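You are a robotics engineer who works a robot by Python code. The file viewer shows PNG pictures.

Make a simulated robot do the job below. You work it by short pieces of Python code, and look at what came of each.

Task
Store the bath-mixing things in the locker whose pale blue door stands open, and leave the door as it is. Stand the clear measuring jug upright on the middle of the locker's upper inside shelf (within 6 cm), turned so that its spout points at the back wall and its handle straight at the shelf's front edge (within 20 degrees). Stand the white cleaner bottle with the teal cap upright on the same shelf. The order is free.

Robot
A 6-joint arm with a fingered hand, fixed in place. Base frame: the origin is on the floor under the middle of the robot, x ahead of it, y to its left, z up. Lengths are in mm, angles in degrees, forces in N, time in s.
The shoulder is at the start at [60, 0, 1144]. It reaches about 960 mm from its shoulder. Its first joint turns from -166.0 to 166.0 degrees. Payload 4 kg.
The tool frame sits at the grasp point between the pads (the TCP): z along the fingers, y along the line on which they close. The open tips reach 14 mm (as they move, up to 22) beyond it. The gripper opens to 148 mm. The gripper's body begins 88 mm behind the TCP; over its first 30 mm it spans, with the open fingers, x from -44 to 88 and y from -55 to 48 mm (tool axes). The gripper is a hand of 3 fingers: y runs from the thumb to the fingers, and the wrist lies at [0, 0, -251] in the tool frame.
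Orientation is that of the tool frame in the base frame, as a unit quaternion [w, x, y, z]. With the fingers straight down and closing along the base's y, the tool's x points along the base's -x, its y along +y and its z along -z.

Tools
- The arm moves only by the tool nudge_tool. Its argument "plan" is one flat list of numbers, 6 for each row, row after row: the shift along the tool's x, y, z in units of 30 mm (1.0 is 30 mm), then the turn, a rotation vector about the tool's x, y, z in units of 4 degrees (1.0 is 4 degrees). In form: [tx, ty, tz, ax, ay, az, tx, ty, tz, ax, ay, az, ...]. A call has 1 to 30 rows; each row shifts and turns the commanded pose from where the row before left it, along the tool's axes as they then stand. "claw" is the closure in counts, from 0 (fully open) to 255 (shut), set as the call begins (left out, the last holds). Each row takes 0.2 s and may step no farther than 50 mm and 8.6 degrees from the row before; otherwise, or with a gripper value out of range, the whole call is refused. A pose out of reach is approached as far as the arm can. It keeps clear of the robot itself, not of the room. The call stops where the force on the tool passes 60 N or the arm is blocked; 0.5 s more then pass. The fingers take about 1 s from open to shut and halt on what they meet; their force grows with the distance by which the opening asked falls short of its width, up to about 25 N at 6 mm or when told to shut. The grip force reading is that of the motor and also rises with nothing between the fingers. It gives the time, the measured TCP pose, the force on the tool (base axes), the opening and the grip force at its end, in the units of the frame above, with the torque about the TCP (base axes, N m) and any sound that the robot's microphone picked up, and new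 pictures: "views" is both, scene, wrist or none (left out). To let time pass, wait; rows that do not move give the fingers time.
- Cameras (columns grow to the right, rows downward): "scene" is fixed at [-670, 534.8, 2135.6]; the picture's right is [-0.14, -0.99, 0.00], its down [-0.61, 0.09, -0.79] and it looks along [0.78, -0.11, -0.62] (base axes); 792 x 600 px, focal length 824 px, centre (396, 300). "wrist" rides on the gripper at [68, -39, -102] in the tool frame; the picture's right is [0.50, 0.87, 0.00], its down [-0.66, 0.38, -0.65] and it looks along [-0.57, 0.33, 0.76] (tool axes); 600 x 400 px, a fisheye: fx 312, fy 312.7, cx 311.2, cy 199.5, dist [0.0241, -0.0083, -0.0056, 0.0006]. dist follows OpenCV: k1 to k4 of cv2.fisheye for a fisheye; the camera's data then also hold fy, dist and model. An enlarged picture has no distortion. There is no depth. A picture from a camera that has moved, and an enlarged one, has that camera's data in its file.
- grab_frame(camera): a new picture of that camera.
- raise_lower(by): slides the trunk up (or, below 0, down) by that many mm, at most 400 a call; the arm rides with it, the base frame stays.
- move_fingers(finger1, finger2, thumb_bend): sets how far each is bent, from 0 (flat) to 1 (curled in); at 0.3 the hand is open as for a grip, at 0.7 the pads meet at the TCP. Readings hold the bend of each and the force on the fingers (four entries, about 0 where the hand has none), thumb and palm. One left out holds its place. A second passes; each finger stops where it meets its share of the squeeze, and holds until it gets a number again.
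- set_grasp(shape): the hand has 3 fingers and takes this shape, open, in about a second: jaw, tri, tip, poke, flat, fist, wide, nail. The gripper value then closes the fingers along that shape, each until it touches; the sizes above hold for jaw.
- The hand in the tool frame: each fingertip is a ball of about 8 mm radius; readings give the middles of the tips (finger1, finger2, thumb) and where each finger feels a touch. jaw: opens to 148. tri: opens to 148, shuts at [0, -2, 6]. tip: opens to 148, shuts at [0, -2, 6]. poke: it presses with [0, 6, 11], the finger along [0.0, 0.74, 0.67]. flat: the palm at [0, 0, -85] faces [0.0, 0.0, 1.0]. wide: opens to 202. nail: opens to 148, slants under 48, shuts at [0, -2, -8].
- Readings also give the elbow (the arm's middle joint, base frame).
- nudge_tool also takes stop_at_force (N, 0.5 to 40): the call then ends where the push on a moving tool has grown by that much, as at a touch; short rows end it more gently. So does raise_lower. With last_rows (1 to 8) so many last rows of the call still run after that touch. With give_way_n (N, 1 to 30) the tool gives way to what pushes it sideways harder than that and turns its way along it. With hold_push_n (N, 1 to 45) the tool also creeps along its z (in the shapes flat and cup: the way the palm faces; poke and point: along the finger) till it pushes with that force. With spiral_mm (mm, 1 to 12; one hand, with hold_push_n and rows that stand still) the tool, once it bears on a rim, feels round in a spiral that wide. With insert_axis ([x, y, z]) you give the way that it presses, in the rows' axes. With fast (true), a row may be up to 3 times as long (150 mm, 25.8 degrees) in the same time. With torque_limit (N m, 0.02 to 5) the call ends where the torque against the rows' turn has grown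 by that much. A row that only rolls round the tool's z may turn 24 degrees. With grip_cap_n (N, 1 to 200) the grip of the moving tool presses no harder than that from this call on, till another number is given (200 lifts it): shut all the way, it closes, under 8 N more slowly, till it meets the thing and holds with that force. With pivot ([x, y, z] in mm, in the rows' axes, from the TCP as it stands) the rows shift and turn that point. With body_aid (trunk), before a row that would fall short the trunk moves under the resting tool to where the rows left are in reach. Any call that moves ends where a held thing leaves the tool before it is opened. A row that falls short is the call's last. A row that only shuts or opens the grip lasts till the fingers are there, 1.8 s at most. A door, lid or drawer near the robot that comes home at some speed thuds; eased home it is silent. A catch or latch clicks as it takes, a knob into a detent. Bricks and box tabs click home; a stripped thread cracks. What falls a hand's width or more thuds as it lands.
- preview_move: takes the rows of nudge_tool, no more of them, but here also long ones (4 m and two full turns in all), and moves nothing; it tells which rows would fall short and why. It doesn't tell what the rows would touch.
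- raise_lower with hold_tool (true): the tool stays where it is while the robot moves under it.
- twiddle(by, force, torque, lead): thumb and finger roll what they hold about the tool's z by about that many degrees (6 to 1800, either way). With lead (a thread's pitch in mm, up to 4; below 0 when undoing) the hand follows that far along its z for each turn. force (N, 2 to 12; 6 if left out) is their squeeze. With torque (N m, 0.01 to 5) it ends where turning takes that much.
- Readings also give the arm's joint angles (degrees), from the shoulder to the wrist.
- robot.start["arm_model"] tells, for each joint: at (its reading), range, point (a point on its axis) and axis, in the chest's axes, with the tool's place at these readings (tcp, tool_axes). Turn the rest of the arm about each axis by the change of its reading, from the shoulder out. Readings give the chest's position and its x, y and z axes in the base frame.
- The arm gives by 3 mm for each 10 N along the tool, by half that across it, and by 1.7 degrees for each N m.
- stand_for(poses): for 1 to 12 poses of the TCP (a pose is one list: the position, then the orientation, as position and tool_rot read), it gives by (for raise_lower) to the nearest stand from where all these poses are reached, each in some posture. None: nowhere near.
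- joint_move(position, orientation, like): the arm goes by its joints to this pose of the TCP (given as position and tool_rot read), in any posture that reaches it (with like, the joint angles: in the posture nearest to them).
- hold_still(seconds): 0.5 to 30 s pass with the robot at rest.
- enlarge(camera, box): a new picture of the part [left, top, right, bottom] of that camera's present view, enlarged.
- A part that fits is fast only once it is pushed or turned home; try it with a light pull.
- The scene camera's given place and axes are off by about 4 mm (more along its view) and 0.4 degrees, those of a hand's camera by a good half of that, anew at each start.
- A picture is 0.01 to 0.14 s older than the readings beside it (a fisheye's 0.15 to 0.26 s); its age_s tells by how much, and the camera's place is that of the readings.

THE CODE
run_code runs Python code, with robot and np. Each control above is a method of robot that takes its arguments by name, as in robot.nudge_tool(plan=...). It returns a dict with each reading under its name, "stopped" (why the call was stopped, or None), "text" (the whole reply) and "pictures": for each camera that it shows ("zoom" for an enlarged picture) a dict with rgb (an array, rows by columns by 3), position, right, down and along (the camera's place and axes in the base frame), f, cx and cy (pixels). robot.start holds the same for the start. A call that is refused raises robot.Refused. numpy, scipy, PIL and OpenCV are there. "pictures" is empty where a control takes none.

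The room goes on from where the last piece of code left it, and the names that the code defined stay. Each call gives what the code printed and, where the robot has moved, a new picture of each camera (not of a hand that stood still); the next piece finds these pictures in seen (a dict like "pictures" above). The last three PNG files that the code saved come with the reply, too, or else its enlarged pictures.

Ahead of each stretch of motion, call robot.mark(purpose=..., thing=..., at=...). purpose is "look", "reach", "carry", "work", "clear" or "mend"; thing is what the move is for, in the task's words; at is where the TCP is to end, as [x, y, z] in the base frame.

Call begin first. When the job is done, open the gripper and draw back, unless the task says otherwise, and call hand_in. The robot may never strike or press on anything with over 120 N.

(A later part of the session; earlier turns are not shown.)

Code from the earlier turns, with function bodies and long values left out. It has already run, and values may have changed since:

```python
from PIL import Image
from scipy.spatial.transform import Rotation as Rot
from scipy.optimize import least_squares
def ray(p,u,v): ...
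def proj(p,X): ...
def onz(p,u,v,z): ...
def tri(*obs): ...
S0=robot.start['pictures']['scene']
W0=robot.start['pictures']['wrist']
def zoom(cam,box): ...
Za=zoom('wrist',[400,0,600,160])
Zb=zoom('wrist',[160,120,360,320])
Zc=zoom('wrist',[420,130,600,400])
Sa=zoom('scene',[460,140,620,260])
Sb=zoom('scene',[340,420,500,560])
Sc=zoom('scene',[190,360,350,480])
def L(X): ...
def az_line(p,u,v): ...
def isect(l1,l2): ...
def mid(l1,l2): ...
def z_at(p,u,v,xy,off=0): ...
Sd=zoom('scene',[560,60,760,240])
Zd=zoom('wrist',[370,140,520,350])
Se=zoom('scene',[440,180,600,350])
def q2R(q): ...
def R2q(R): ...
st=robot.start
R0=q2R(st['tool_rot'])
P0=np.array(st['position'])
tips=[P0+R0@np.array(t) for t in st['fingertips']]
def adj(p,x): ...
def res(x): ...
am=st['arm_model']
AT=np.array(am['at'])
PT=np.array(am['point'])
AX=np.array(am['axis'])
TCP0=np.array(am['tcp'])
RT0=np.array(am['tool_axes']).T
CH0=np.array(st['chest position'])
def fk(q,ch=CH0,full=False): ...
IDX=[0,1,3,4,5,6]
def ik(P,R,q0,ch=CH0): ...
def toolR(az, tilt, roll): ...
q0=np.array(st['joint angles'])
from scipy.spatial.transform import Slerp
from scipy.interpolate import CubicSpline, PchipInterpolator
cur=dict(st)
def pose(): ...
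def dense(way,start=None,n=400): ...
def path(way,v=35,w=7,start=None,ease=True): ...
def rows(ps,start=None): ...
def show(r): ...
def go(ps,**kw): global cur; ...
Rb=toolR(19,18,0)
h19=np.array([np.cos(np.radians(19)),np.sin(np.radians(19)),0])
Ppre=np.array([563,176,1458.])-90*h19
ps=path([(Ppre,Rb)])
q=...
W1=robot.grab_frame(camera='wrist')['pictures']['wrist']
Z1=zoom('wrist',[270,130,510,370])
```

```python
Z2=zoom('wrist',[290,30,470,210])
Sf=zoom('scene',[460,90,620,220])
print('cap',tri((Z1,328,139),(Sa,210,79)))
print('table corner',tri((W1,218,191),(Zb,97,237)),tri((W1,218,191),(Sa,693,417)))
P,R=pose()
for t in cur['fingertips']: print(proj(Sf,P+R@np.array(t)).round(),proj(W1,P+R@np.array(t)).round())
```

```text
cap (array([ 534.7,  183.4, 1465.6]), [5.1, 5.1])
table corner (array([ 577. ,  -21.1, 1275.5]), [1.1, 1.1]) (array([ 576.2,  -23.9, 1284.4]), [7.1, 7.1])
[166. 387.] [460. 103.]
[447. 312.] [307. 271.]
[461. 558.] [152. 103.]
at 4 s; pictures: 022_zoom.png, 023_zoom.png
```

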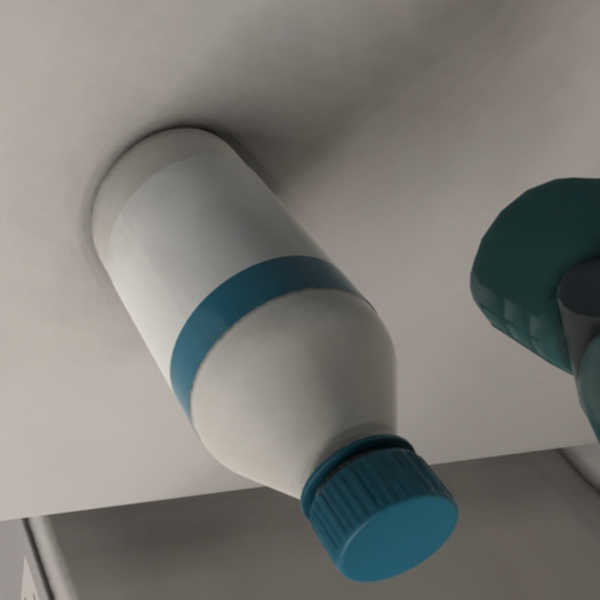

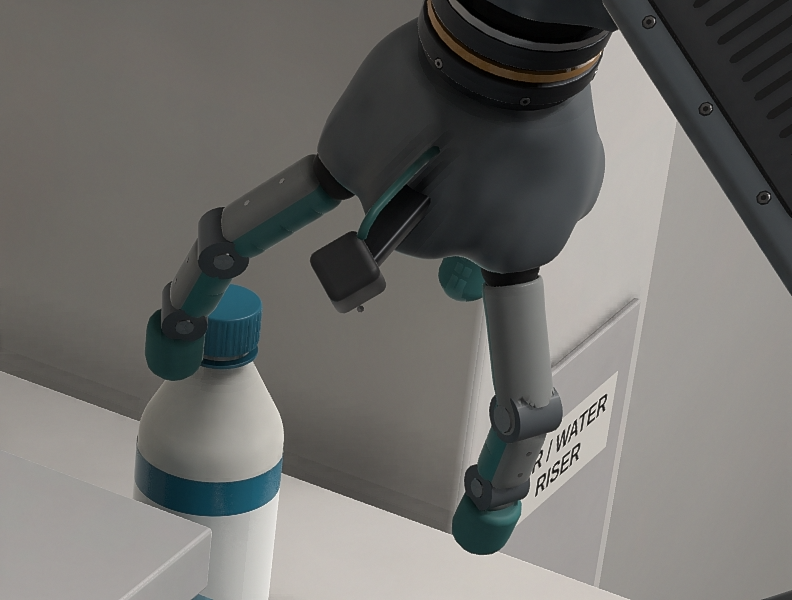

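```python
P1,R1=pose();tips1=[P1+R1@np.array(t) for t in cur['fingertips']]
def adjw(p,x):
    # mount error given in the camera's own axes
    M=np.c_[p['right'],p['down'],p['along']]
    return adj(p,np.r_[M@x[:3],M@x[3:6]])
def circ_res(p,C,rad,u,v):
    X=onz(p,u,v,C[2]);o,d=ray(p,u,v)
    a=np.linspace(0,2*np.pi,360,endpoint=False);pts=C+rad*np.c_[np.cos(a),np.sin(a),0*a]
    dd=np.linalg.norm(np.cross(pts-o,d),axis=1);i=dd.argmin()
    A,Bq=pts[i-1],pts[(i+1)%360];n=np.cross(Bq-A,d);n/=np.linalg.norm(n)
    return float((pts[i]-o)@n)
def res(x):
    cs,cw=x[:6],x[6:12]; r=list(cs[:3]/0.3)+list(cs[3:]/3)+list(cw[:3]/0.2)+list(cw[3:]/1.5)
    A=lambda p,sc: adj(p,cs) if sc else adjw(p,cw)
    ox,oy,th,zt,Wd,Dp,zs,ai,bs,ztab=x[12:22]
    eb=np.array([np.cos(th),np.sin(th),0]);ea=np.array([-eb[1],eb[0],0])
    G=lambda a,b,z: np.array([ox,oy,z])+a*ea+b*eb
    def ob(p,X,u,v,sc,sig): r.extend((proj(A(p,sc),X)-[u,v])/sig)
    ob(Sa,G(0,0,zt),198,323,1,2.5);ob(Zc,G(0,0,zt),484,351,0,4);ob(Sc,G(Wd,0,zt),245,269,1,2.5)
    ob(S0,G(0,Dp,zt),272,119,1,1.5)
    tk=x[22]
    ob(Sa,G(0,0,zt-tk),193,384,1,3);ob(Zc,G(0,0,zt-tk),424,296,0,4);ob(Sc,G(Wd,0,zt-tk),257,340,1,3)
    ob(Sb,G(ai,bs,zs),540,133,1,2.5);ob(Za,G(Wd-ai,bs,zs),520,270,0,4)
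    ob(Sb,G(x[23],bs,zs),157,552,1,2.5);ob(Sb,G(ai,x[24],zs),303,0,1,3);ob(Za,G(Wd-ai,x[25],zs),357,562,0,4)
    T=np.array([x[26],x[27],ztab]);ob(Sa,T,693,417,1,3);ob(Zb,T,97,237,0,3);ob(W1,T,218,191,0,1.5)
    Bb=np.array([x[28],x[29],ztab]);ob(Se,Bb,354,366,1,4);ob(Zd,Bb,116,126,0,5)
    ob(Sd,tips[1],163,428,1,5)
    for t,(u,v) in zip(tips1,[(174,358),(462,278),(484,530)]): ob(Sf,t,u,v,1,7)
    Bx=x[30:32];rb=x[32]
    for p,sc,pts in((Sa,1,[(116,262),(273,262)]),(Zb,0,[(417,520),(538,520),(423,385),(529,385)]),(Z2,0,[(100,260),(171,383),(245,165),(360,291)])):
        for u,v in pts:
            o,h=az_line(A(p,sc),u,v); d=Bx-o
            r.append((abs(h[0]*d[1]-h[1]*d[0])-rb)/0.6)
    r.append((z_at(A(Zb,0),476,343,Bx,rb-1.5)-ztab)/2);r.append((z_at(A(Z2,0),135,143,Bx,rb-1.5)-ztab)/2)
    C=np.r_[Bx,x[33]];ob(Sa,C,210,79,1,3);ob(Z2,C,400,539,0,3)
    # inner front edge of right wall
    bf=x[34]
    ob(Sa,G(ai,bf,zt-tk),134,436,1,6) if False else None
    for p,sc,u,v in((Sb,1,617,0),(Sb,1,570,600),(Sa,1,134,440),(Zc,0,520,284),(Zc,0,277,92)):
        o,h=az_line(A(p,sc),u,v); d=G(ai,bf,0)[:2]-o; r.append((h[0]*d[1]-h[1]*d[0])/1.0)
    return np.array(r)
x0=np.r_[np.zeros(12),305,248,np.radians(45),1517,515,450,1005,30,28,1280,22,290,155,440,570,-17,430,200,555,172,27.5,1455,10]
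sol=least_squares(res,x0);x=sol.x
print('cams',x[:12]);print('locker ox oy th zt W D zs ai bs ztab',x[12:22],np.degrees(x[14]),'tk',x[22],'back',x[25],'bf',x[34]);print('bottle',x[30:34],'bin',x[28:30]);print(sol.fun.round(1))
B=x[30:32];cw=x[6:12].copy();cs=x[:6].copy()
print('band top',z_at(adjw(Z2,cw),255,307,B,28),'band bot',z_at(adjw(Z2,cw),225,290,B,28),z_at(adj(Sa,cs),275,222,B))
```

```text
cams [ 0.03  0.18  0.25 -2.41  0.39 -6.17  0.05 -0.41 -0.02 -0.23  0.79 -0.89]
locker ox oy th zt W D zs ai bs ztab [ 298.72  254.71    0.79 1512.45  510.8   444.9  1000.29   30.25   30.62 1277.91] 45.17393068746246 tk 20.924134437673878 back 436.28791966940935 bf -0.013789256199814205
bottle [ 573.76  178.59   27.97 1437.39] bin [417.98 193.81]
[ 0.1  0.6  0.8 -0.8  0.1 -2.1  0.2 -2.1 -0.1 -0.2  0.5 -0.6 -0.2 -0.2  0.3  0.9  0.1  0.7 -0.2  0.5 -0.4  0.2  0.2  0.2 -0.1  0.   1.  -0.7 -1.8 -0.2 -0.2
 -0.2  0.2 -0.4 -1.9 -1.1  0.1  0.1  0.3 -0.1  0.2  0.5 -0.3 -0.7  0.1 -0.9  0.4  0.1  1.1 -0.1  0.3  0.6 -0.9 -0.3  0.3  0.5 -0.1 -0.1  0.3  0.5  0.5 -0.8
 -1.3  0.3  0.2 -0.   0.1  0.5 -0.4  0.6 -0.1  0.8 -0.4 -0.3  0.6]
band top 1375.645385621693 band bot 1363.5217932692362 1382.7315263049122
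at 4 s; pictures: none, as the robot has not moved
```

```python
Rb=toolR(19,16,0)
Pg=np.array([B[0],B[1],1364.])-6*Rb[:,2]-0.7*Rb[:,1]
ps=path([(Pg+np.array([0,0,25])-15*h19,Rb),(Pg,Rb)],v=25)
print(len(ps),robot.preview_move(plan=rows(ps))['text'])
robot.mark(purpose='reach',thing='white cleaner bottle with the teal cap',at=Pg.round().tolist())
r=go(ps,claw=70,views='both')
Sg=zoom('scene',[440,110,580,240])
```

```text
8 every row is in reach
fingertips at the last pose, as now bent (base frame): [[586.0, 247.0, 1374.0], [625.0, 132.0, 1374.0], [510.0, 157.0, 1345.0]]
stopped None
position [573.5, 177.8, 1369.6]
tool_rot [0.081, 0.575, 0.806, 0.115]
force [-0.3, -0.1, -0.1]
wrist_torque [0.0, -0.03, 0.03]
finger_gap 104.6
grasp_force 0.1
finger forces [0.1, 0.0, 0.0, 0.0, 0.1, 0.0]
fingertips [[53.3, 31.1, 6.8], [-53.3, 30.2, 6.8], [0.2, -62.6, 5.5]]
joint angles [-19.0, 21.6, 0.0, 53.4, -34.3, 107.7, -34.2]
elbow [227.8, 59.5, 1495.8]
chest position [0.3, 0.8, 1142.8]
err [ 1.9 -0.   0. ] 0.2
at 6 s; pictures: scene, wrist, 026_zoom.png
```

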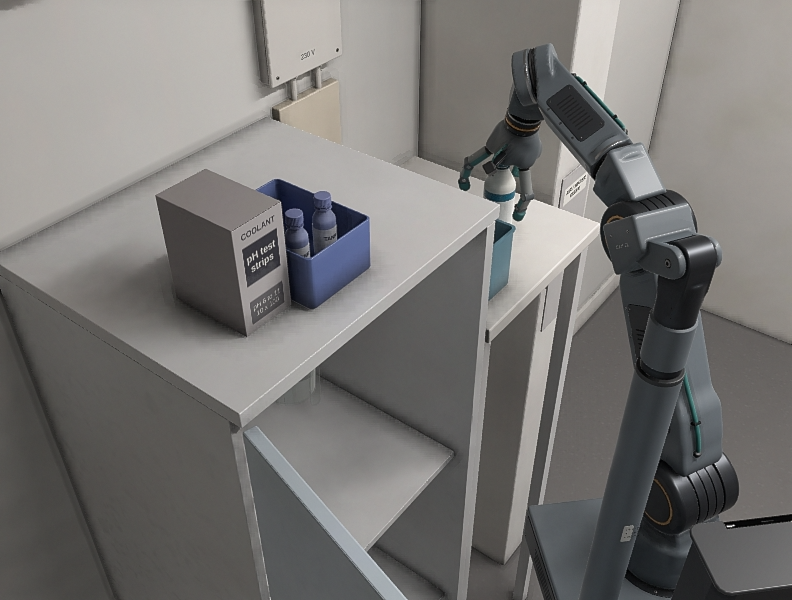

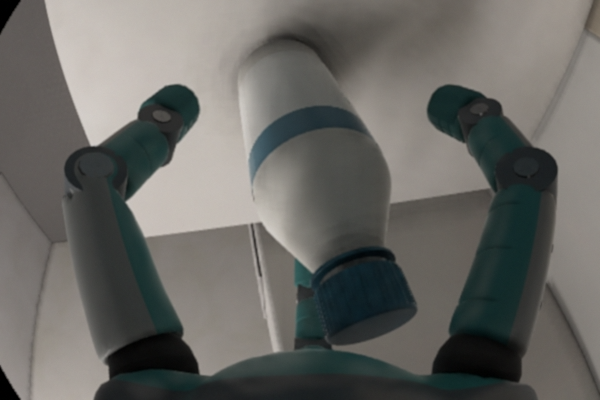

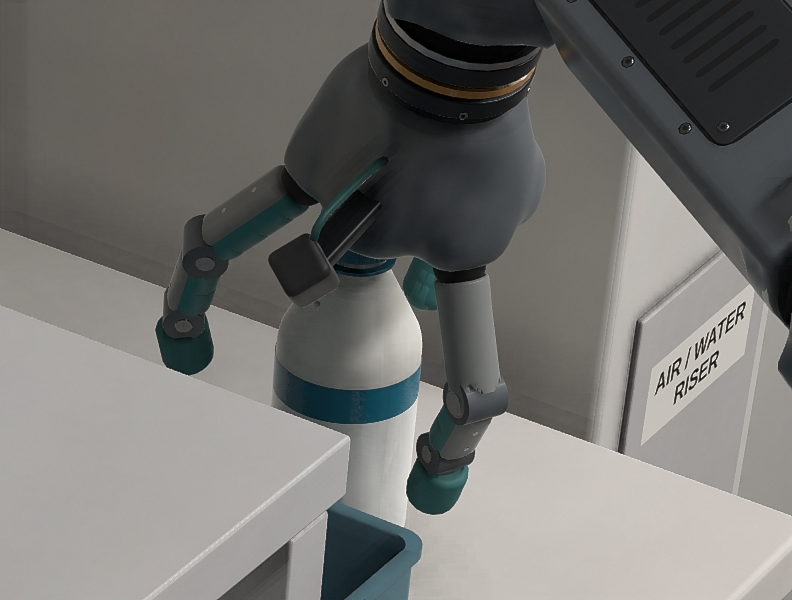

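```python
from PIL import ImageDraw
def overlay(p,curves,name,scale=2):
    im=Image.fromarray(p['rgb']).resize((p['rgb'].shape[1]*scale,p['rgb'].shape[0]*scale),Image.BICUBIC);d=ImageDraw.Draw(im)
    for c in curves:
        pts=[tuple((proj(p,X)+0.0)*scale) for X in c]
        if len(pts)==1: u,v=pts[0];d.ellipse([u-3,v-3,u+3,v+3],outline='yellow')
        else: d.line(pts,fill='red',width=1)
    im.save(name)
def circ(c,rad,z):
    a=np.linspace(0,2*np.pi,61);return np.c_[c[0]+rad*np.cos(a),c[1]+rad*np.sin(a),np.full(61,z)]
W2=adjw(seen['wrist'],cw)
overlay(W2,[circ(B,28,1280),circ(B,28.3,1363.5),circ(B,28.3,1375.6),circ(B,15,1437.4)],'o.png')
```

```text
at 6 s; pictures: o.png
```

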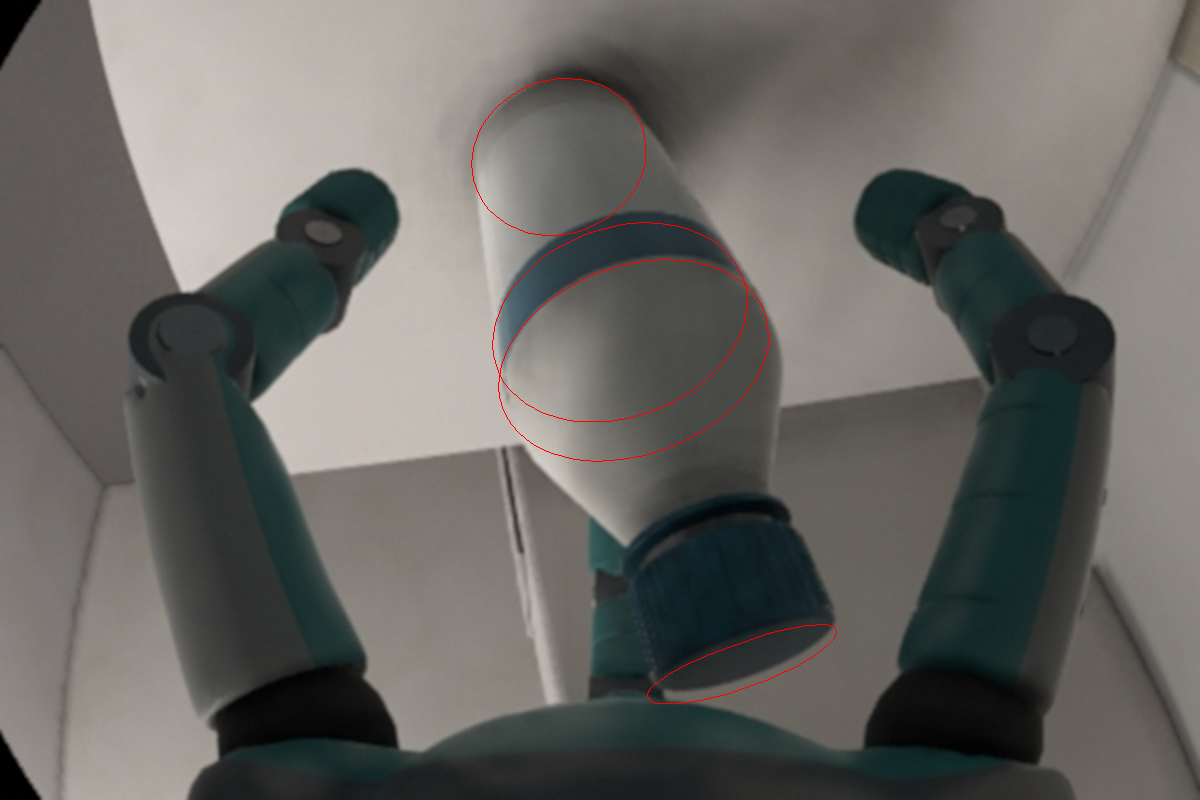

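```python
r=robot.nudge_tool(plan=[0]*6*2,claw=255,grip_cap_n=18,views='wrist');cur=r;print(r['text'])
```

```text
t: 9.1
position: [573.4, 177.8, 1369.2]
tool_rot: [0.081, 0.575, 0.806, 0.115]
force: [-0.5, -0.3, -0.1]
mean force: [-0.1, 0.07, 0.0]
wrist_torque: [-0.05, -0.03, -0.03]
finger_gap: 52.9
grasp_force: 18.4
shape: jaw
bend: [0.56, 0.58, 0.55]
finger forces: [16.1, 14.9, 0.0, 0.1, 14.9, 0.1]
fingertips: [[29.2, 16.8, 4.3], [-27.3, 15.7, 5.3], [-0.5, -34.6, 4.8]]
touch: [[25.3, 14.0, 3.4], [-21.3, 13.9, 5.2], [-0.6, -29.1, 6.5]]
joint angles: [-19.0, 21.6, 0.0, 53.5, -34.3, 107.6, -34.2]
elbow: [228.4, 57.2, 1493.2]
joints allow a turn about the tool's z of: [200.0, -130.0]
trunk travel left (down, up): [-575.0, 15.0]
chest position: [0.4, 0.8, 1142.8]
chest axes: [[1.0, 0.0, -0.0005], [0.0, 1.0, -0.0007], [0.0005, 0.0007, 1.0]]
at 9 s; pictures: scene, wrist
```

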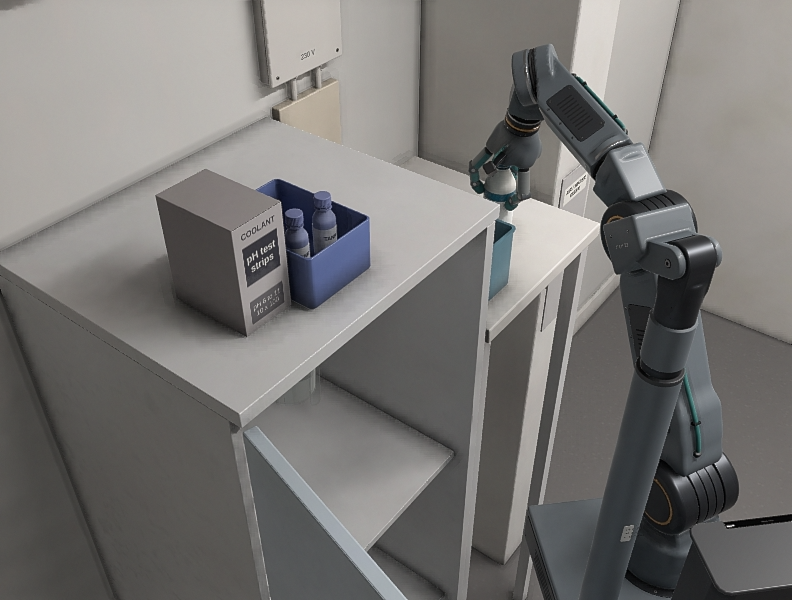

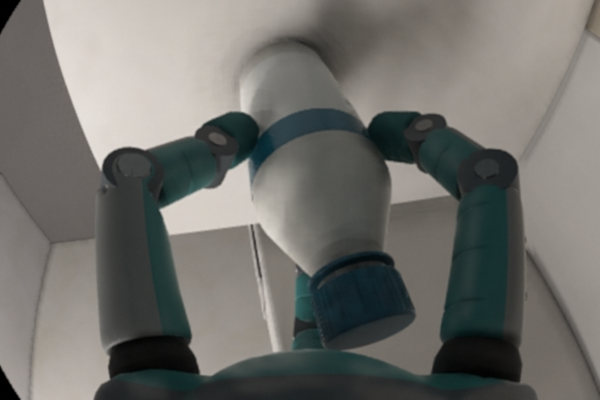

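```python
Pgr,Rgr=pose()
camT=dict(W0);camT['position']=R0.T@(W0['position']-P0)
for k in('right','down','along'): camT[k]=R0.T@W0[k]
def onx0(u,v):
    o,d=ray(camT,u,v);return (o-d*o[0]/d[0]).round(1)
print('gap148 knuckle',onx0(110,171),'outer',onx0(78,172),'distal',onx0(120,103),'base',onx0(100,360),onx0(190,345))
print('gap123',onx0(91,166),onx0(60,172),onx0(142,108))
print('gap105',onx0(95,164),onx0(65,168),onx0(161,115))
print('gap53',onx0(128,163),onx0(102,168),onx0(217,139))
O=np.array([x[12],x[13],0]);TH=x[14];eb=np.array([np.cos(TH),np.sin(TH),0]);ea=np.array([-eb[1],eb[0],0])
def G(a,b,z): return O+a*ea+b*eb+np.array([0,0,z])
def L(X):
    X=np.array(X,float);return np.stack([(X-O)@ea,(X-O)@eb,X[...,2]],-1)
print('shoulder',L([60,0,1143]),'table corner',L([577,-21,1278]),'bin',L([418,194,1390]))
boxes={'rwall':([0,0,0],[31,445,1492]),'lwall':([480,0,0],[511,445,1492]),'top':([0,0,1490],[511,445,1514]),'back':([0,434,0],[511,445,1492]),
 'shelf':([31,30,982],[480,436,1000]),'table':([-395,-5,1250],[0,440,1278]),'bin':([-132,35,1278],[-15,230,1392]),'door':([490,-480,100],[620,0,1490])}
def bd(Xl,b):
    lo,hi=np.array(b[0]),np.array(b[1]);d=np.maximum(np.maximum(lo-Xl,Xl-hi),0);return np.linalg.norm(d,axis=-1)
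def seg(a,b,r0,r1=None,n=8):
    r1=r0 if r1 is None else r1
    return [(a+(b-a)*t,r0+(r1-r0)*t) for t in np.linspace(0,1,n)]
def arm_spheres(q,ch):
    p,R,pts,Rs=fk(q,ch,True);lat=Rs[1]@AX[1]
    S=seg(pts[1],pts[3],60)+seg(pts[3]-25*lat,pts[3]+25*lat,60,n=3)+seg(pts[4],pts[5],58,52)+[(pts[5],72)]+seg(pts[5],p-136*R[:,2],50,45)
    return S
def hand_spheres(p,R,rho):
    T=lambda *v: p+R@np.array(v,float)
    S=[(T(0,0,-115),52),(T(74,-42,-108),20)]
    kn=np.interp(rho,[8,33,62,71,82],[42,58,69,70,66])
    for ang in(30,150,270):
        c,s=np.cos(np.radians(ang)),np.sin(np.radians(ang))
        S+=seg(T(38*c,38*s,-90),T(kn*c,kn*s,-38),12,n=5)+seg(T(kn*c,kn*s,-38),T(rho*c,rho*s,6),12,10,n=5)
    return S
def check(ps,q,ch,rho,held=None,skip=(),extra={},verbose=True):
    bx={**{k:v for k,v in boxes.items() if k not in skip},**extra};worst=(1e9,)
    for p,R in ps:
        q,e=ik(p,R,q,ch);out=[]
        for nm,S in(('arm',arm_spheres(q,ch)),('hand',hand_spheres(p,R,rho)),('held',[(p+R@c,rr) for c,rr in held] if held else [])):
            if not S: continue
            C=L(np.array([s[0] for s in S]));rr=np.array([s[1] for s in S])
            m=min(((bd(C,b)-rr).min(),k) for k,b in bx.items());out.append(f'{nm} {m[0]:.0f} {m[1]}')
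        if verbose: print(L(p).round(),q[IDX].round(),round(e,1),out)
    return q
heldB=[(Rgr.T@(np.array([B[0],B[1],z])-Pgr),28) for z in(1306,1330,1360,1385)]
def pol(r,az,z): return np.array([60+r*np.cos(np.radians(az)),r*np.sin(np.radians(az)),z])
def Rz(d): return Rot.from_rotvec([0,0,np.radians(d)]).as_matrix()
RB=lambda az: Rz(az-19)@Rgr
way=[(Pgr+[0,0,35],RB(19)),(pol(470,17.5,1415),RB(17.5)),(pol(340,18,1412),RB(18)),(pol(262,32,1385),RB(32)),(pol(255,52,1335),RB(52)),(pol(275,70,1295),RB(70))]
ps=path(way,v=40)
q=check(ps,np.array(cur['joint angles']),CH0,33,heldB)
print(robot.preview_move(plan=rows(ps))['text'])
```

```text
gap148 knuckle [  0.  -65.4 -37.7] outer [  0.  -73.4 -43.2] distal [  0.  -80.3  -4.4] base [  0.  -46.2 -87.1] [  0.  -28.8 -77.2]
gap123 [  0.  -71.4 -39.1] [  0.  -78.1 -46.1] [  0.  -71.8  -1.7]
gap105 [  0.  -70.7 -37.7] [  0.  -77.7 -44. ] [  0.  -63.8  -0.9]
gap53 [  0.  -62.2 -31.6] [  0.  -68.1 -38. ] [  0.  -40.   -0.4]
shoulder [ -10.25 -348.94 1143.  ] table corner [-391.73    0.63 1278.  ] bin [-127.4    41.03 1390.  ]
[-249.  139. 1382.] [-19.  23.  48. -37. 113. -37.] 0.0 ['arm 112 bin', 'hand 65 bin', 'held 13 table']
[-248.  136. 1407.] [-19.  26.  38. -43. 123. -43.] 0.0 ['arm 113 rwall', 'hand 82 bin', 'held 38 table']
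[-239.  100. 1413.] [-18.  18.  50. -39. 117. -39.] 0.0 ['arm 131 top', 'hand 76 bin', 'held 44 table']
[-227.   64. 1415.] [-17.  11.  60. -37. 113. -37.] 0.0 ['arm 127 bin', 'hand 67 bin', 'held 46 table']
[-212.   29. 1415.] [-17.   5.  69. -35. 110. -36.] 0.0 ['arm 125 bin', 'hand 56 bin', 'held 45 table']
[-196.   -5. 1414.] [-17.  -1.  76. -34. 108. -36.] 0.0 ['arm 131 bin', 'hand 42 bin', 'held 45 table']
[-175.  -36. 1413.] [-17.  -7.  82. -34. 108. -35.] 0.0 ['arm 130 top', 'hand 43 bin', 'held 50 table']
[-147.  -61. 1409.] [-19. -12.  87. -34. 107. -36.] 0.0 ['arm 120 top', 'hand 61 bin', 'held 60 table']
[-114.  -78. 1401.] [-24. -16.  92. -33. 106. -36.] 0.0 ['arm 109 top', 'hand 74 rwall', 'held 66 table']
[ -81.  -91. 1389.] [-30. -20.  97. -33. 105. -33.] 0.0 ['arm 101 top', 'hand 59 rwall', 'held 70 table']
[ -50.  -97. 1375.] [-36. -22. 101. -32. 102. -32.] 0.0 ['arm 97 top', 'hand 61 rwall', 'held 70 table']
[ -20.  -97. 1358.] [-43. -23. 105. -30.  98. -30.] 0.0 ['arm 91 rwall', 'hand 66 rwall', 'held 65 table']
[  10.  -96. 1340.] [-50. -24. 109. -28.  94. -28.] 0.0 ['arm 88 rwall', 'hand 68 rwall', 'held 63 table']
[  41.  -96. 1325.] [-56. -24. 112. -27.  90. -27.] 0.0 ['arm 89 rwall', 'hand 58 rwall', 'held 69 rwall']
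[  72.  -98. 1310.] [-63. -23. 114. -25.  86. -25.] 0.0 ['arm 92 rwall', 'hand 54 rwall', 'held 78 rwall']
[  94.  -99. 1300.] [-68. -22. 115. -24.  84. -24.] 0.0 ['arm 93 top', 'hand 56 rwall', 'held 89 rwall']
[ 105.  -99. 1295.] [-70. -21. 116. -23.  82. -24.] 0.0 ['arm 92 top', 'hand 60 rwall', 'held 96 rwall']
every row is in reach
fingertips at the last pose, as now bent (base frame): [[132.0, 287.0, 1295.0], [184.0, 267.0, 1295.0], [143.0, 231.0, 1281.0]]
at 9 s; pictures: scene, wrist
```

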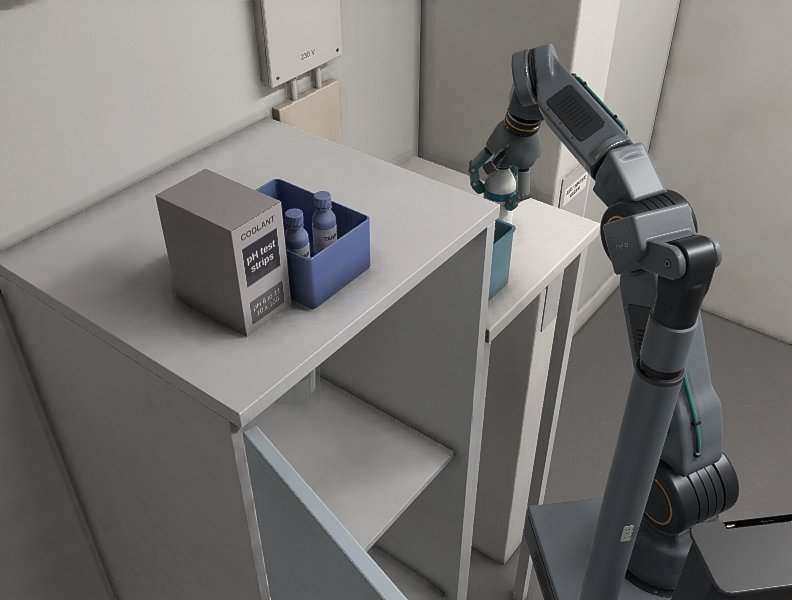

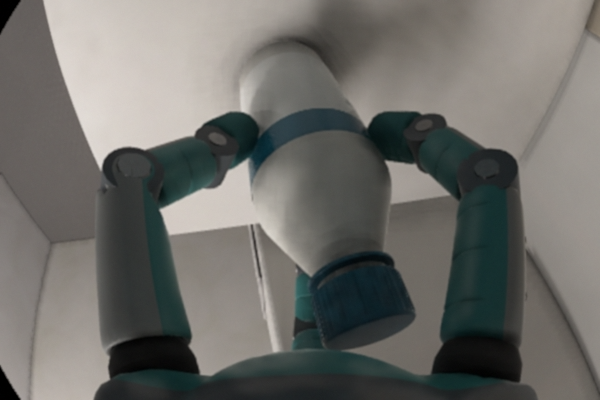

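```python
robot.mark(purpose='carry',thing='white cleaner bottle with the teal cap',at=ps[-1][0].round().tolist())
r=go(ps,views='both')
W3=adjw(robot.grab_frame(camera='wrist')['pictures']['wrist'],cw)
```

```text
stopped None
position [150.0, 259.1, 1297.1]
tool_rot [0.024, 0.174, 0.975, 0.139]
force [0.1, 0.6, -2.4]
wrist_torque [0.02, 0.01, -0.02]
finger_gap 52.8
grasp_force 17.8
finger forces [15.0, 15.1, 0.0, 0.0, 14.5, 0.1]
fingertips [[29.2, 16.8, 4.3], [-27.3, 15.7, 5.3], [-0.5, -34.6, 4.8]]
joint angles [-70.7, -21.6, 0.0, 115.6, -23.9, 82.6, -22.8]
elbow [22.8, -103.8, 1522.3]
chest position [0.4, 0.0, 1143.6]
err [-4.1  0.7  2.1] 0.23
at 13 s; pictures: scene, wrist
```

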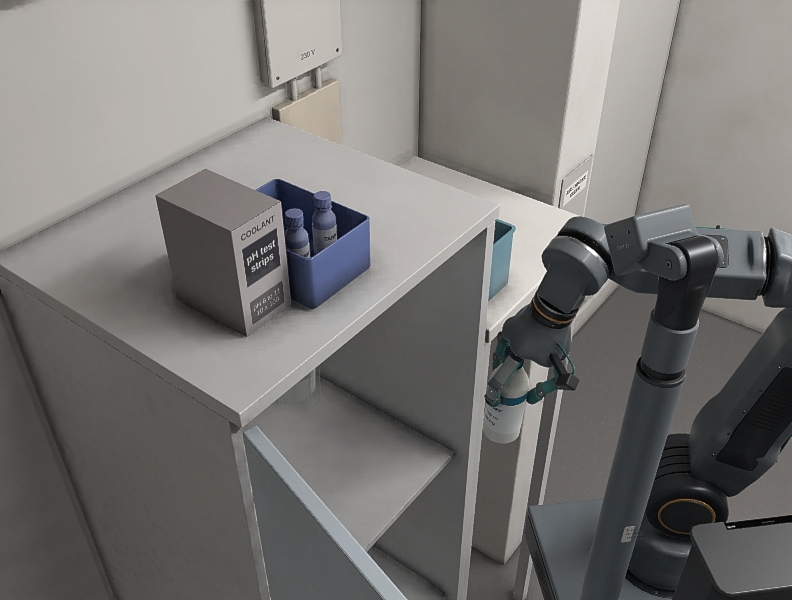

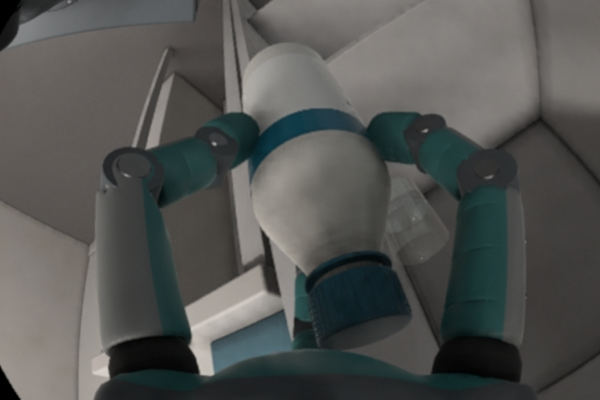

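```python
J1=adjw(zoom('wrist',[365,165,465,275]),cw)
Zs=adjw(zoom('wrist',[300,0,600,200]),cw)
def line(a,b,n=30): return np.linspace(a,b,n)
def lockerlines(zs=1000,a0=30,a1=480.5,b0=30,b1=436):
    return [line(G(a0,b0,zs),G(a1,b0,zs)),line(G(a0,b0,zs),G(a0,b1,zs)),line(G(a1,b0,zs),G(a1,b1,zs)),line(G(a0,b1,zs),G(a1,b1,zs)),line(G(a1,b1,zs),G(a1,b1,1490)),line(G(a0,b1,zs),G(a0,b1,1490)),line(G(a0,0,500),G(a0,0,1490))]
overlay(W3,lockerlines(),'o.png')
Image.fromarray(J1['rgb']).save('j1.png');Image.fromarray(Zs['rgb']).save('zs.png')
```

```text
at 13 s; pictures: o.png, j1.png, zs.png
```

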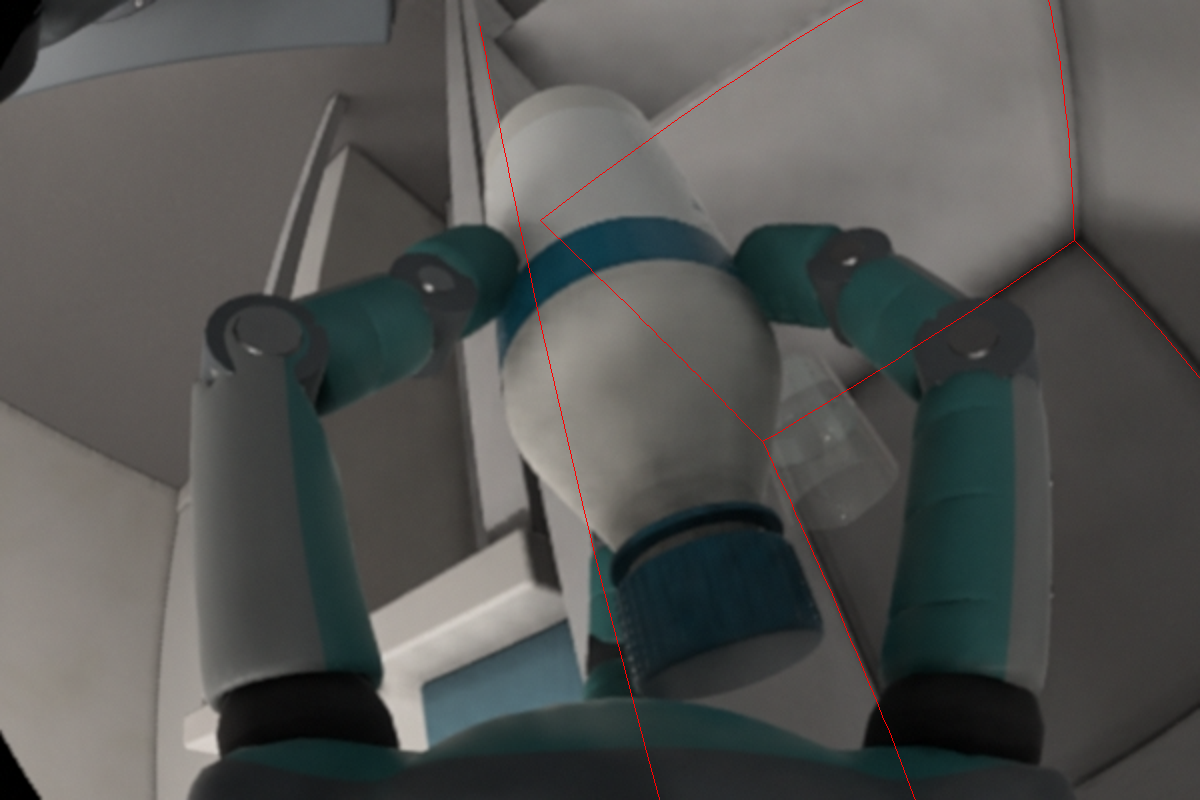

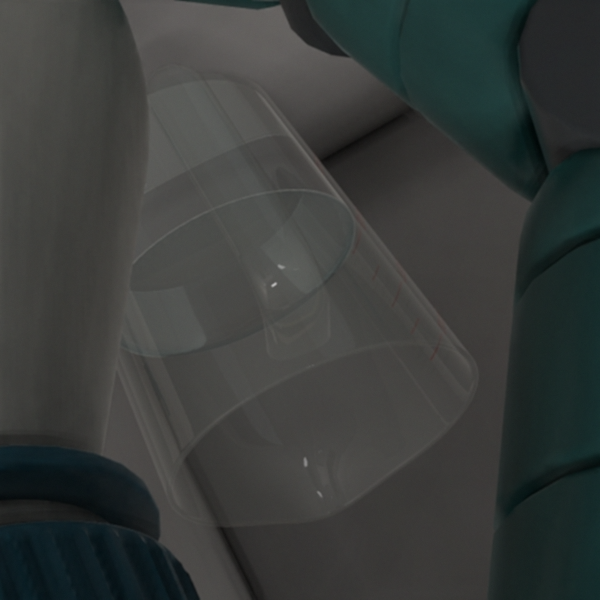

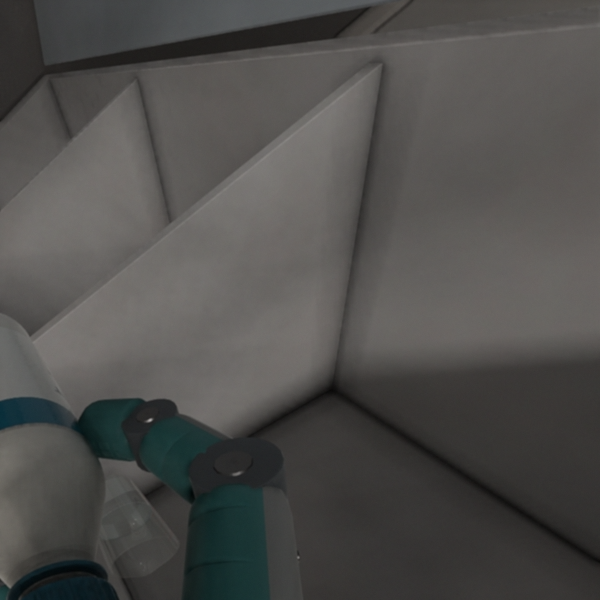

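```python
print('shelf corners',L(tri((Zs,381,63),(adjw(Za,cw),520,270))[0]),tri((Zs,381,63),(adjw(Za,cw),520,270))[1],L(tri((Zs,335,389),(adjw(Za,cw),357,562))[0]),L(onz(Zs,381,63,1000)),L(onz(Zs,335,389,1000)))
P,R=pose();dz=-150
ch=np.array(cur['chest position'])+[0,0,dz]
Pb=G(380,135,1000+91.3+18)
way=[(G(240,-5,1138),RB(80)),(Pb,RB(92))]
ps=path(way,v=38,start=(P+[0,0,dz],R))
q=check(ps,np.array(cur['joint angles']),ch,33,heldB)
check([(Pb-[0,0,18],RB(92))],q,ch,55)
```

```text
shelf corners [518.05  43.56 973.3 ] [1.2, 1.2] [505.68 459.51 990.6 ] [ 492.53   27.44 1000.  ] [ 494.99  441.54 1000.  ]
[ 119.  -95. 1147.] [-73. -20. 115. -24.  82. -21.] 0.0 ['arm 96 rwall', 'hand 65 rwall', 'held 102 rwall']
[ 140.  -81. 1146.] [-75. -17. 112. -24.  81. -20.] 0.0 ['arm 91 rwall', 'hand 72 rwall', 'held 109 rwall']
[ 170.  -61. 1144.] [-78. -12. 109. -23.  79. -18.] 0.0 ['arm 89 top', 'hand 94 rwall', 'held 94 shelf']
[ 199.  -40. 1142.] [-80.  -7. 105. -23.  78. -18.] 0.0 ['arm 74 top', 'hand 114 rwall', 'held 77 shelf']
[ 227.  -17. 1139.] [-81.  -2. 100. -22.  78. -19.] 0.0 ['arm 61 top', 'hand 129 shelf', 'held 62 shelf']
[ 253.    8. 1136.] [-82.   3.  95. -22.  78. -21.] 0.0 ['arm 51 top', 'hand 120 shelf', 'held 48 shelf']
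[ 278.   33. 1133.] [-82.   9.  89. -22.  78. -24.] 0.0 ['arm 47 top', 'hand 109 shelf', 'held 41 shelf']
[ 304.   58. 1128.] [-82.  14.  82. -22.  80. -26.] 0.0 ['arm 49 top', 'hand 103 shelf', 'held 37 shelf']
[ 329.   83. 1122.] [-83.  20.  75. -22.  82. -29.] 0.0 ['arm 55 top', 'hand 91 lwall', 'held 31 shelf']
[ 354.  109. 1116.] [-83.  26.  67. -23.  85. -32.] 0.0 ['arm 61 top', 'hand 66 lwall', 'held 25 shelf']
[ 371.  126. 1112.] [-83.  30.  60. -23.  88. -34.] 0.0 ['arm 66 top', 'hand 50 lwall', 'held 20 shelf']
[ 380.  135. 1109.] [-83.  33.  56. -24.  90. -36.] 0.0 ['arm 68 top', 'hand 41 lwall', 'held 18 shelf']
[ 380.  135. 1091.] [-83.  32.  60. -22.  85. -34.] 0.0 ['arm 79 lwall', 'hand 33 lwall']
at 13 s; pictures: none, as the robot has not moved
```

```python
robot.mark(purpose='carry',thing='white cleaner bottle with the teal cap',at=Pb.round().tolist())
r=robot.raise_lower(by=-150);cur=r;show(r)
if not r['stopped'] and abs(r['position'][2]-1147)<10:
    ps=path(way,v=38)
    pv=robot.preview_move(plan=rows(ps))['text'];print(pv)
    if pv.startswith('every row'):
        r=go(ps,views='both')
        W4=adjw(robot.grab_frame(camera='wrist')['pictures']['wrist'],cw)
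```

```text
stopped None
position [150.6, 259.7, 1146.8]
tool_rot [0.023, 0.174, 0.975, 0.139]
force [-0.6, -0.9, -2.2]
wrist_torque [0.01, 0.01, 0.02]
finger_gap 52.3
grasp_force 17.5
finger forces [16.0, 15.7, 0.1, 0.0, 13.9, 0.1]
fingertips [[29.2, 16.8, 4.3], [-27.3, 15.7, 5.3], [-0.5, -34.6, 4.8]]
joint angles [-70.4, -21.5, 0.0, 115.8, -23.6, 82.4, -23.1]
elbow [22.6, -102.9, 1374.9]
chest position [-0.2, 0.5, 996.1]
every row is in reach
fingertips at the last pose, as now bent (base frame): [[97.0, 635.0, 1108.0], [153.0, 636.0, 1108.0], [128.0, 587.0, 1094.0]]
stopped None
position [126.0, 618.8, 1110.2]
tool_rot [-0.002, -0.016, 0.99, 0.14]
force [1.4, 1.0, -2.4]
wrist_torque [0.0, 0.01, 0.02]
finger_gap 52.5
grasp_force 18.1
finger forces [15.1, 16.4, 0.0, 0.0, 13.9, 0.0]
fingertips [[28.1, 17.0, 6.5], [-27.3, 15.7, 5.3], [-0.5, -33.4, 4.7]]
joint angles [-82.8, 32.1, 0.0, 56.6, -24.1, 89.8, -35.7]
elbow [88.4, 242.7, 1305.8]
chest position [-0.2, 2.1, 994.6]
err [1.6 0.5 0.9] 0.22
at 19 s; pictures: scene, wrist
```

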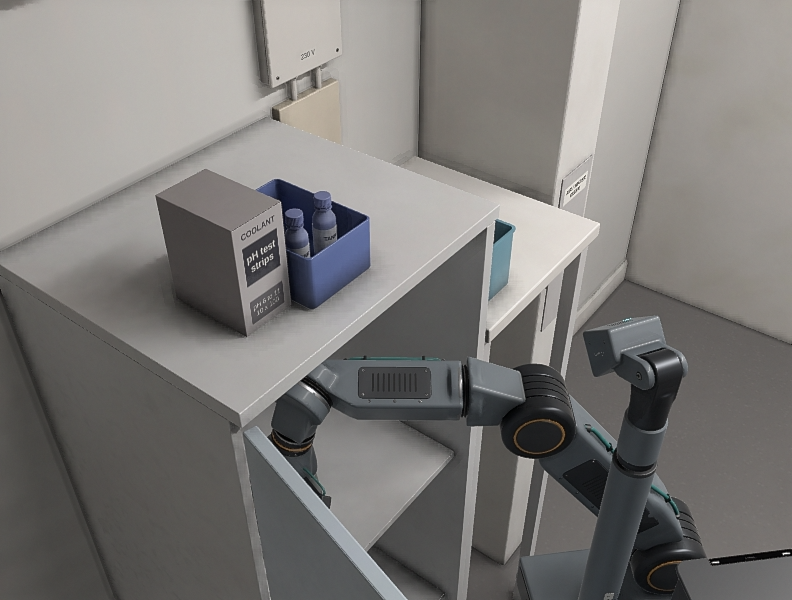

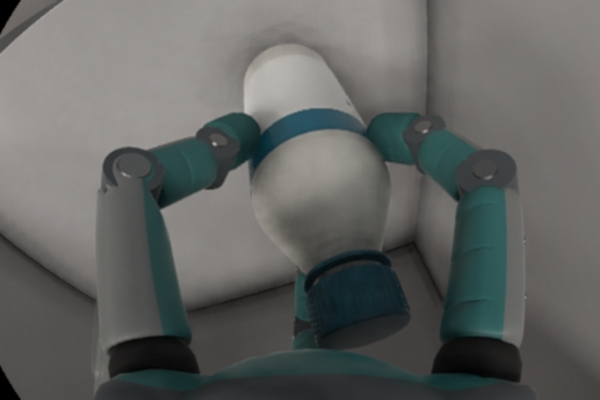

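```python
print('back-left corner',L(tri((W4,414,243),(Zs,335,389))[0]))
P,R=pose()
ps=[(P-[0,0,d],R) for d in(6,12,16,20,24,28,32,36,40,44)]
robot.mark(purpose='carry',thing='white cleaner bottle with the teal cap',at=(P-[0,0,20]).round().tolist())
r=go(ps,stop_at_force=3,views='wrist')
```

```text
back-left corner [ 484.65  422.89 1012.  ]
stopped stopped in row 5: the force on the tool changed by as much as was asked; the commanded pose now lies on the row's line, as far along as the tool got
position [126.1, 618.1, 1093.2]
tool_rot [-0.001, -0.016, 0.99, 0.139]
force [-0.4, 0.3, -1.2]
wrist_torque [-0.06, -0.01, 0.02]
finger_gap 51.9
grasp_force 18.0
finger forces [16.9, 17.0, 0.1, 0.1, 14.3, 0.0]
fingertips [[27.3, 17.9, 6.5], [-26.9, 17.2, 5.3], [-0.5, -33.4, 4.7]]
joint angles [-82.9, 31.8, 0.0, 60.0, -22.6, 85.9, -34.3]
elbow [89.8, 235.9, 1309.7]
chest position [-0.3, 2.1, 994.5]
t: 20.7
position: [126.1, 618.1, 1093.2]
tool_rot: [-0.001, -0.016, 0.99, 0.139]
force: [-0.4, 0.3, -1.2]
wrist_torque: [-0.06, -0.01, 0.02]
finger_gap: 51.9
grasp_force: 18.0
shape: jaw
bend: [0.56, 0.58, 0.56]
finger forces: [16.9, 17.0, 0.1, 0.1, 14.3, 0.0]
fingertips: [[27.3, 17.9, 6.5], [-26.9, 17.2, 5.3], [-0.5, -33.4, 4.7]]
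touch: [[25.1, 16.0, 5.1], [-22.6, 15.1, 5.2], [-1.0, -28.2, 6.2]]
joint angles: [-82.9, 31.8, 0.0, 60.0, -22.6, 85.9, -34.3]
elbow: [89.8, 235.9, 1309.7]
joints allow a turn about the tool's z of: [200.0, -130.0]
trunk travel left (down, up): [-427.0, 163.0]
chest position: [-0.3, 2.1, 994.5]
chest axes: [[1.0, 0.0, 0.0004], [0.0, 1.0, -0.0016], [-0.0004, 0.0016, 1.0]]
stopped in row 5: the force on the tool changed by as much as was asked; the commanded pose now lies on the row's line, as far along as the tool got
err [ 0.1 -0.7 27. ] 0.16
at 21 s; pictures: scene, wrist
```

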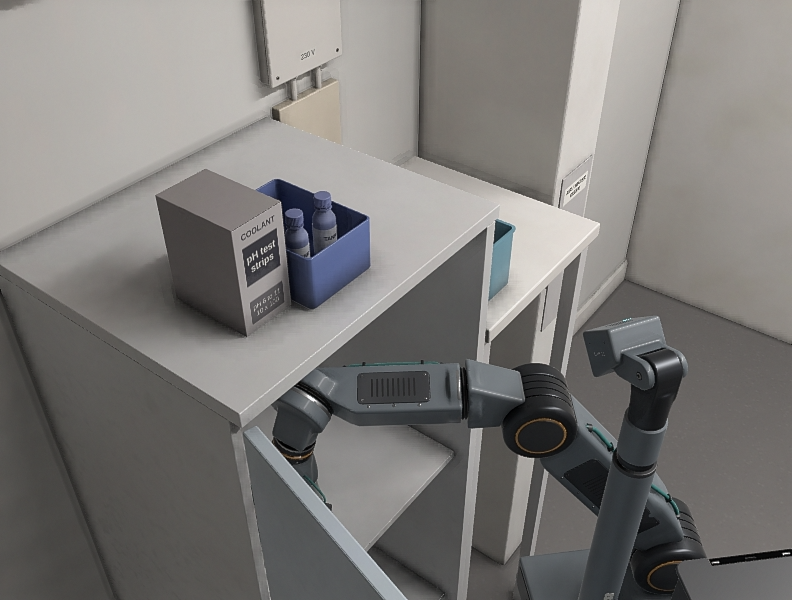

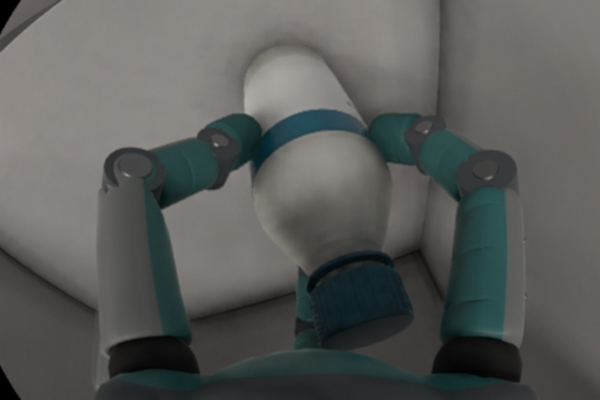

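```python
Pbp,Rbp=pose();ZS=1002.
Bs=(Pbp+Rbp@Rgr.T@(np.array([B[0],B[1],1278])-Pgr));print('bottle base',Bs,L(Bs))
def enh(p,name,scale=2,lo=1,hi=99.5):
    a=p['rgb'].astype(float);l,h=np.percentile(a,[lo,hi]);a=np.clip((a-l)/(h-l),0,1)*255
    Image.fromarray(a.astype('uint8')).resize((a.shape[1]*scale,a.shape[0]*scale),Image.BICUBIC).save(name)
enh(J1,'j1e.png')
ScA=adj(Sc,cs)
s=mid(az_line(J1,120,375),az_line(J1,370,230));print(s)
for nm,(u,v) in dict(l1=(120,375),l2=(168,498),r1=(262,92),r2=(330,172),r3=(476,372)).items():
    o,h=az_line(J1,u,v);print(nm,L(np.r_[o,0]).round(),np.degrees(np.arctan2(h@ea[:2],h@eb[:2])).round(2))
print([L(onz(ScA,u,v,ZS)).round() for u,v in [(420,216),(450,227),(490,231),(540,222),(590,192),(617,150)]])
print(L(onz(J1,200,80,ZS)))
```

```text
bottle base [ 125.84  618.39 1002.  ] [ 379.    136.07 1002.  ]
(array([ 65.14, 220.28]), array([0.77, 0.64]), np.float64(0.09767536381018664))
l1 [ 141. -189.    0.] -10.71
l2 [ 141. -189.    0.] -11.1
r1 [ 141. -189.    0.] -0.1
r2 [ 141. -189.    0.] 0.42
r3 [ 141. -189.    0.] 0.84
[array([ 139.,  369., 1002.]), array([ 136.,  356., 1002.]), array([ 129.,  342., 1002.]), array([ 113.,  330., 1002.]), array([  90.,  325., 1002.]), array([  66.,  332., 1002.])]
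[ 123.18  331.7  1002.  ]
at 21 s; pictures: j1e.png
```

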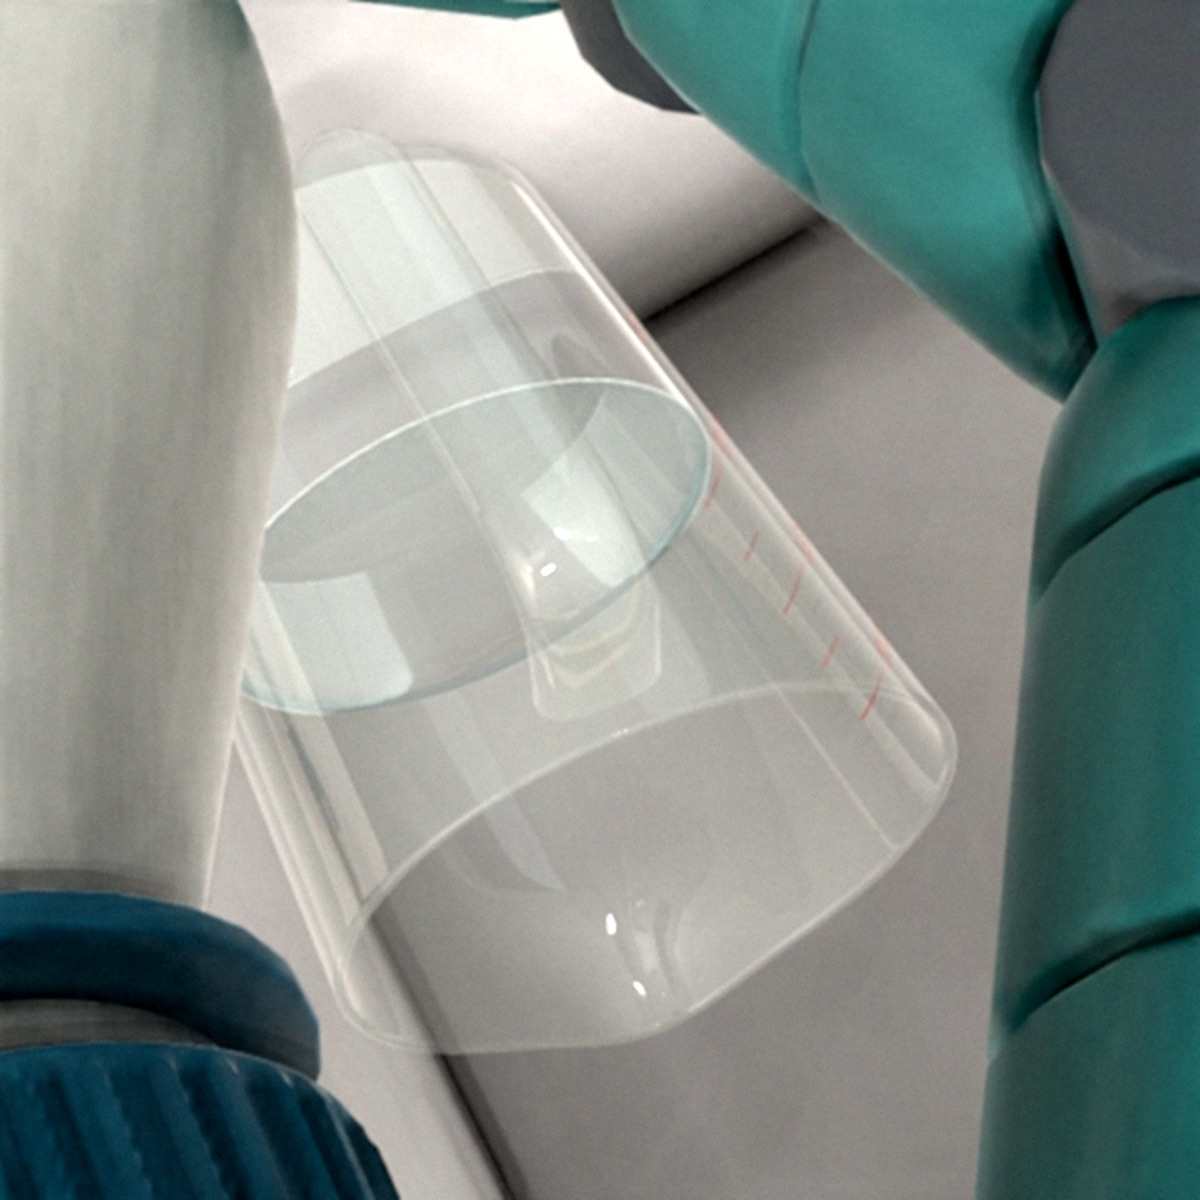

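```python
X,e=tri((J1,175,72),(ScA,621,222));print('handle tip',L(X),e)
JC=G(91,373,0)[:2]
print('rim near',z_at(J1,305,368,JC,57),'rim far/spout',z_at(J1,328,515,JC,-65),'rim side',z_at(J1,476,372,JC),'liquid',z_at(J1,354,228,JC))
print('handle root',z_at(J1,300,352,JC,56))
for nm,(u,v) in dict(hl=(150,105),hr=(205,80),hl2=(215,208),hr2=(268,190),hl3=(266,345),hr3=(330,335),spout=(328,515)).items():
    o,h=az_line(J1,u,v);an=np.arctan2(h@ea[:2],h@eb[:2]);print(nm,np.degrees(an).round(2),'a at b=285',(141+474*np.tan(an)).round(1),'a at b=318',(141+507*np.tan(an)).round(1),'a at b=435',(141+624*np.tan(an)).round(1))
for u,v in[(598,200),(646,190),(590,100),(640,45)]:
    o,h=az_line(ScA,u,v);ol=L(np.r_[o,0]);hl=np.array([h@ea[:2],h@eb[:2]]);print('b at a=95',(ol[1]+(95-ol[0])*hl[1]/hl[0]).round(1))
```

```text
handle tip [ 117.88  281.84 1032.  ] [2.1, 2.1]
rim near 1139.17813524763 rim far/spout 1141.1141059917152 rim side 1142.8524994875463 liquid 1068.961061520919
handle root 1132.595530226082
hl -4.38 a at b=285 104.7 a at b=318 102.2 a at b=435 93.2
hr -1.82 a at b=285 125.9 a at b=318 124.9 a at b=435 121.1
hl2 -4.18 a at b=285 106.3 a at b=318 103.9 a at b=435 95.3
hr2 -2.0 a at b=285 124.5 a at b=318 123.3 a at b=435 119.3
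hl3 -5.12 a at b=285 98.5 a at b=318 95.6 a at b=435 85.1
hr3 -2.86 a at b=285 117.3 a at b=318 115.7 a at b=435 109.9
spout -6.17 a at b=285 89.7 a at b=318 86.2 a at b=435 73.5
b at a=95 316.1
b at a=95 290.0
b at a=95 315.6
b at a=95 287.2
at 21 s; pictures: none, as the robot has not moved
```

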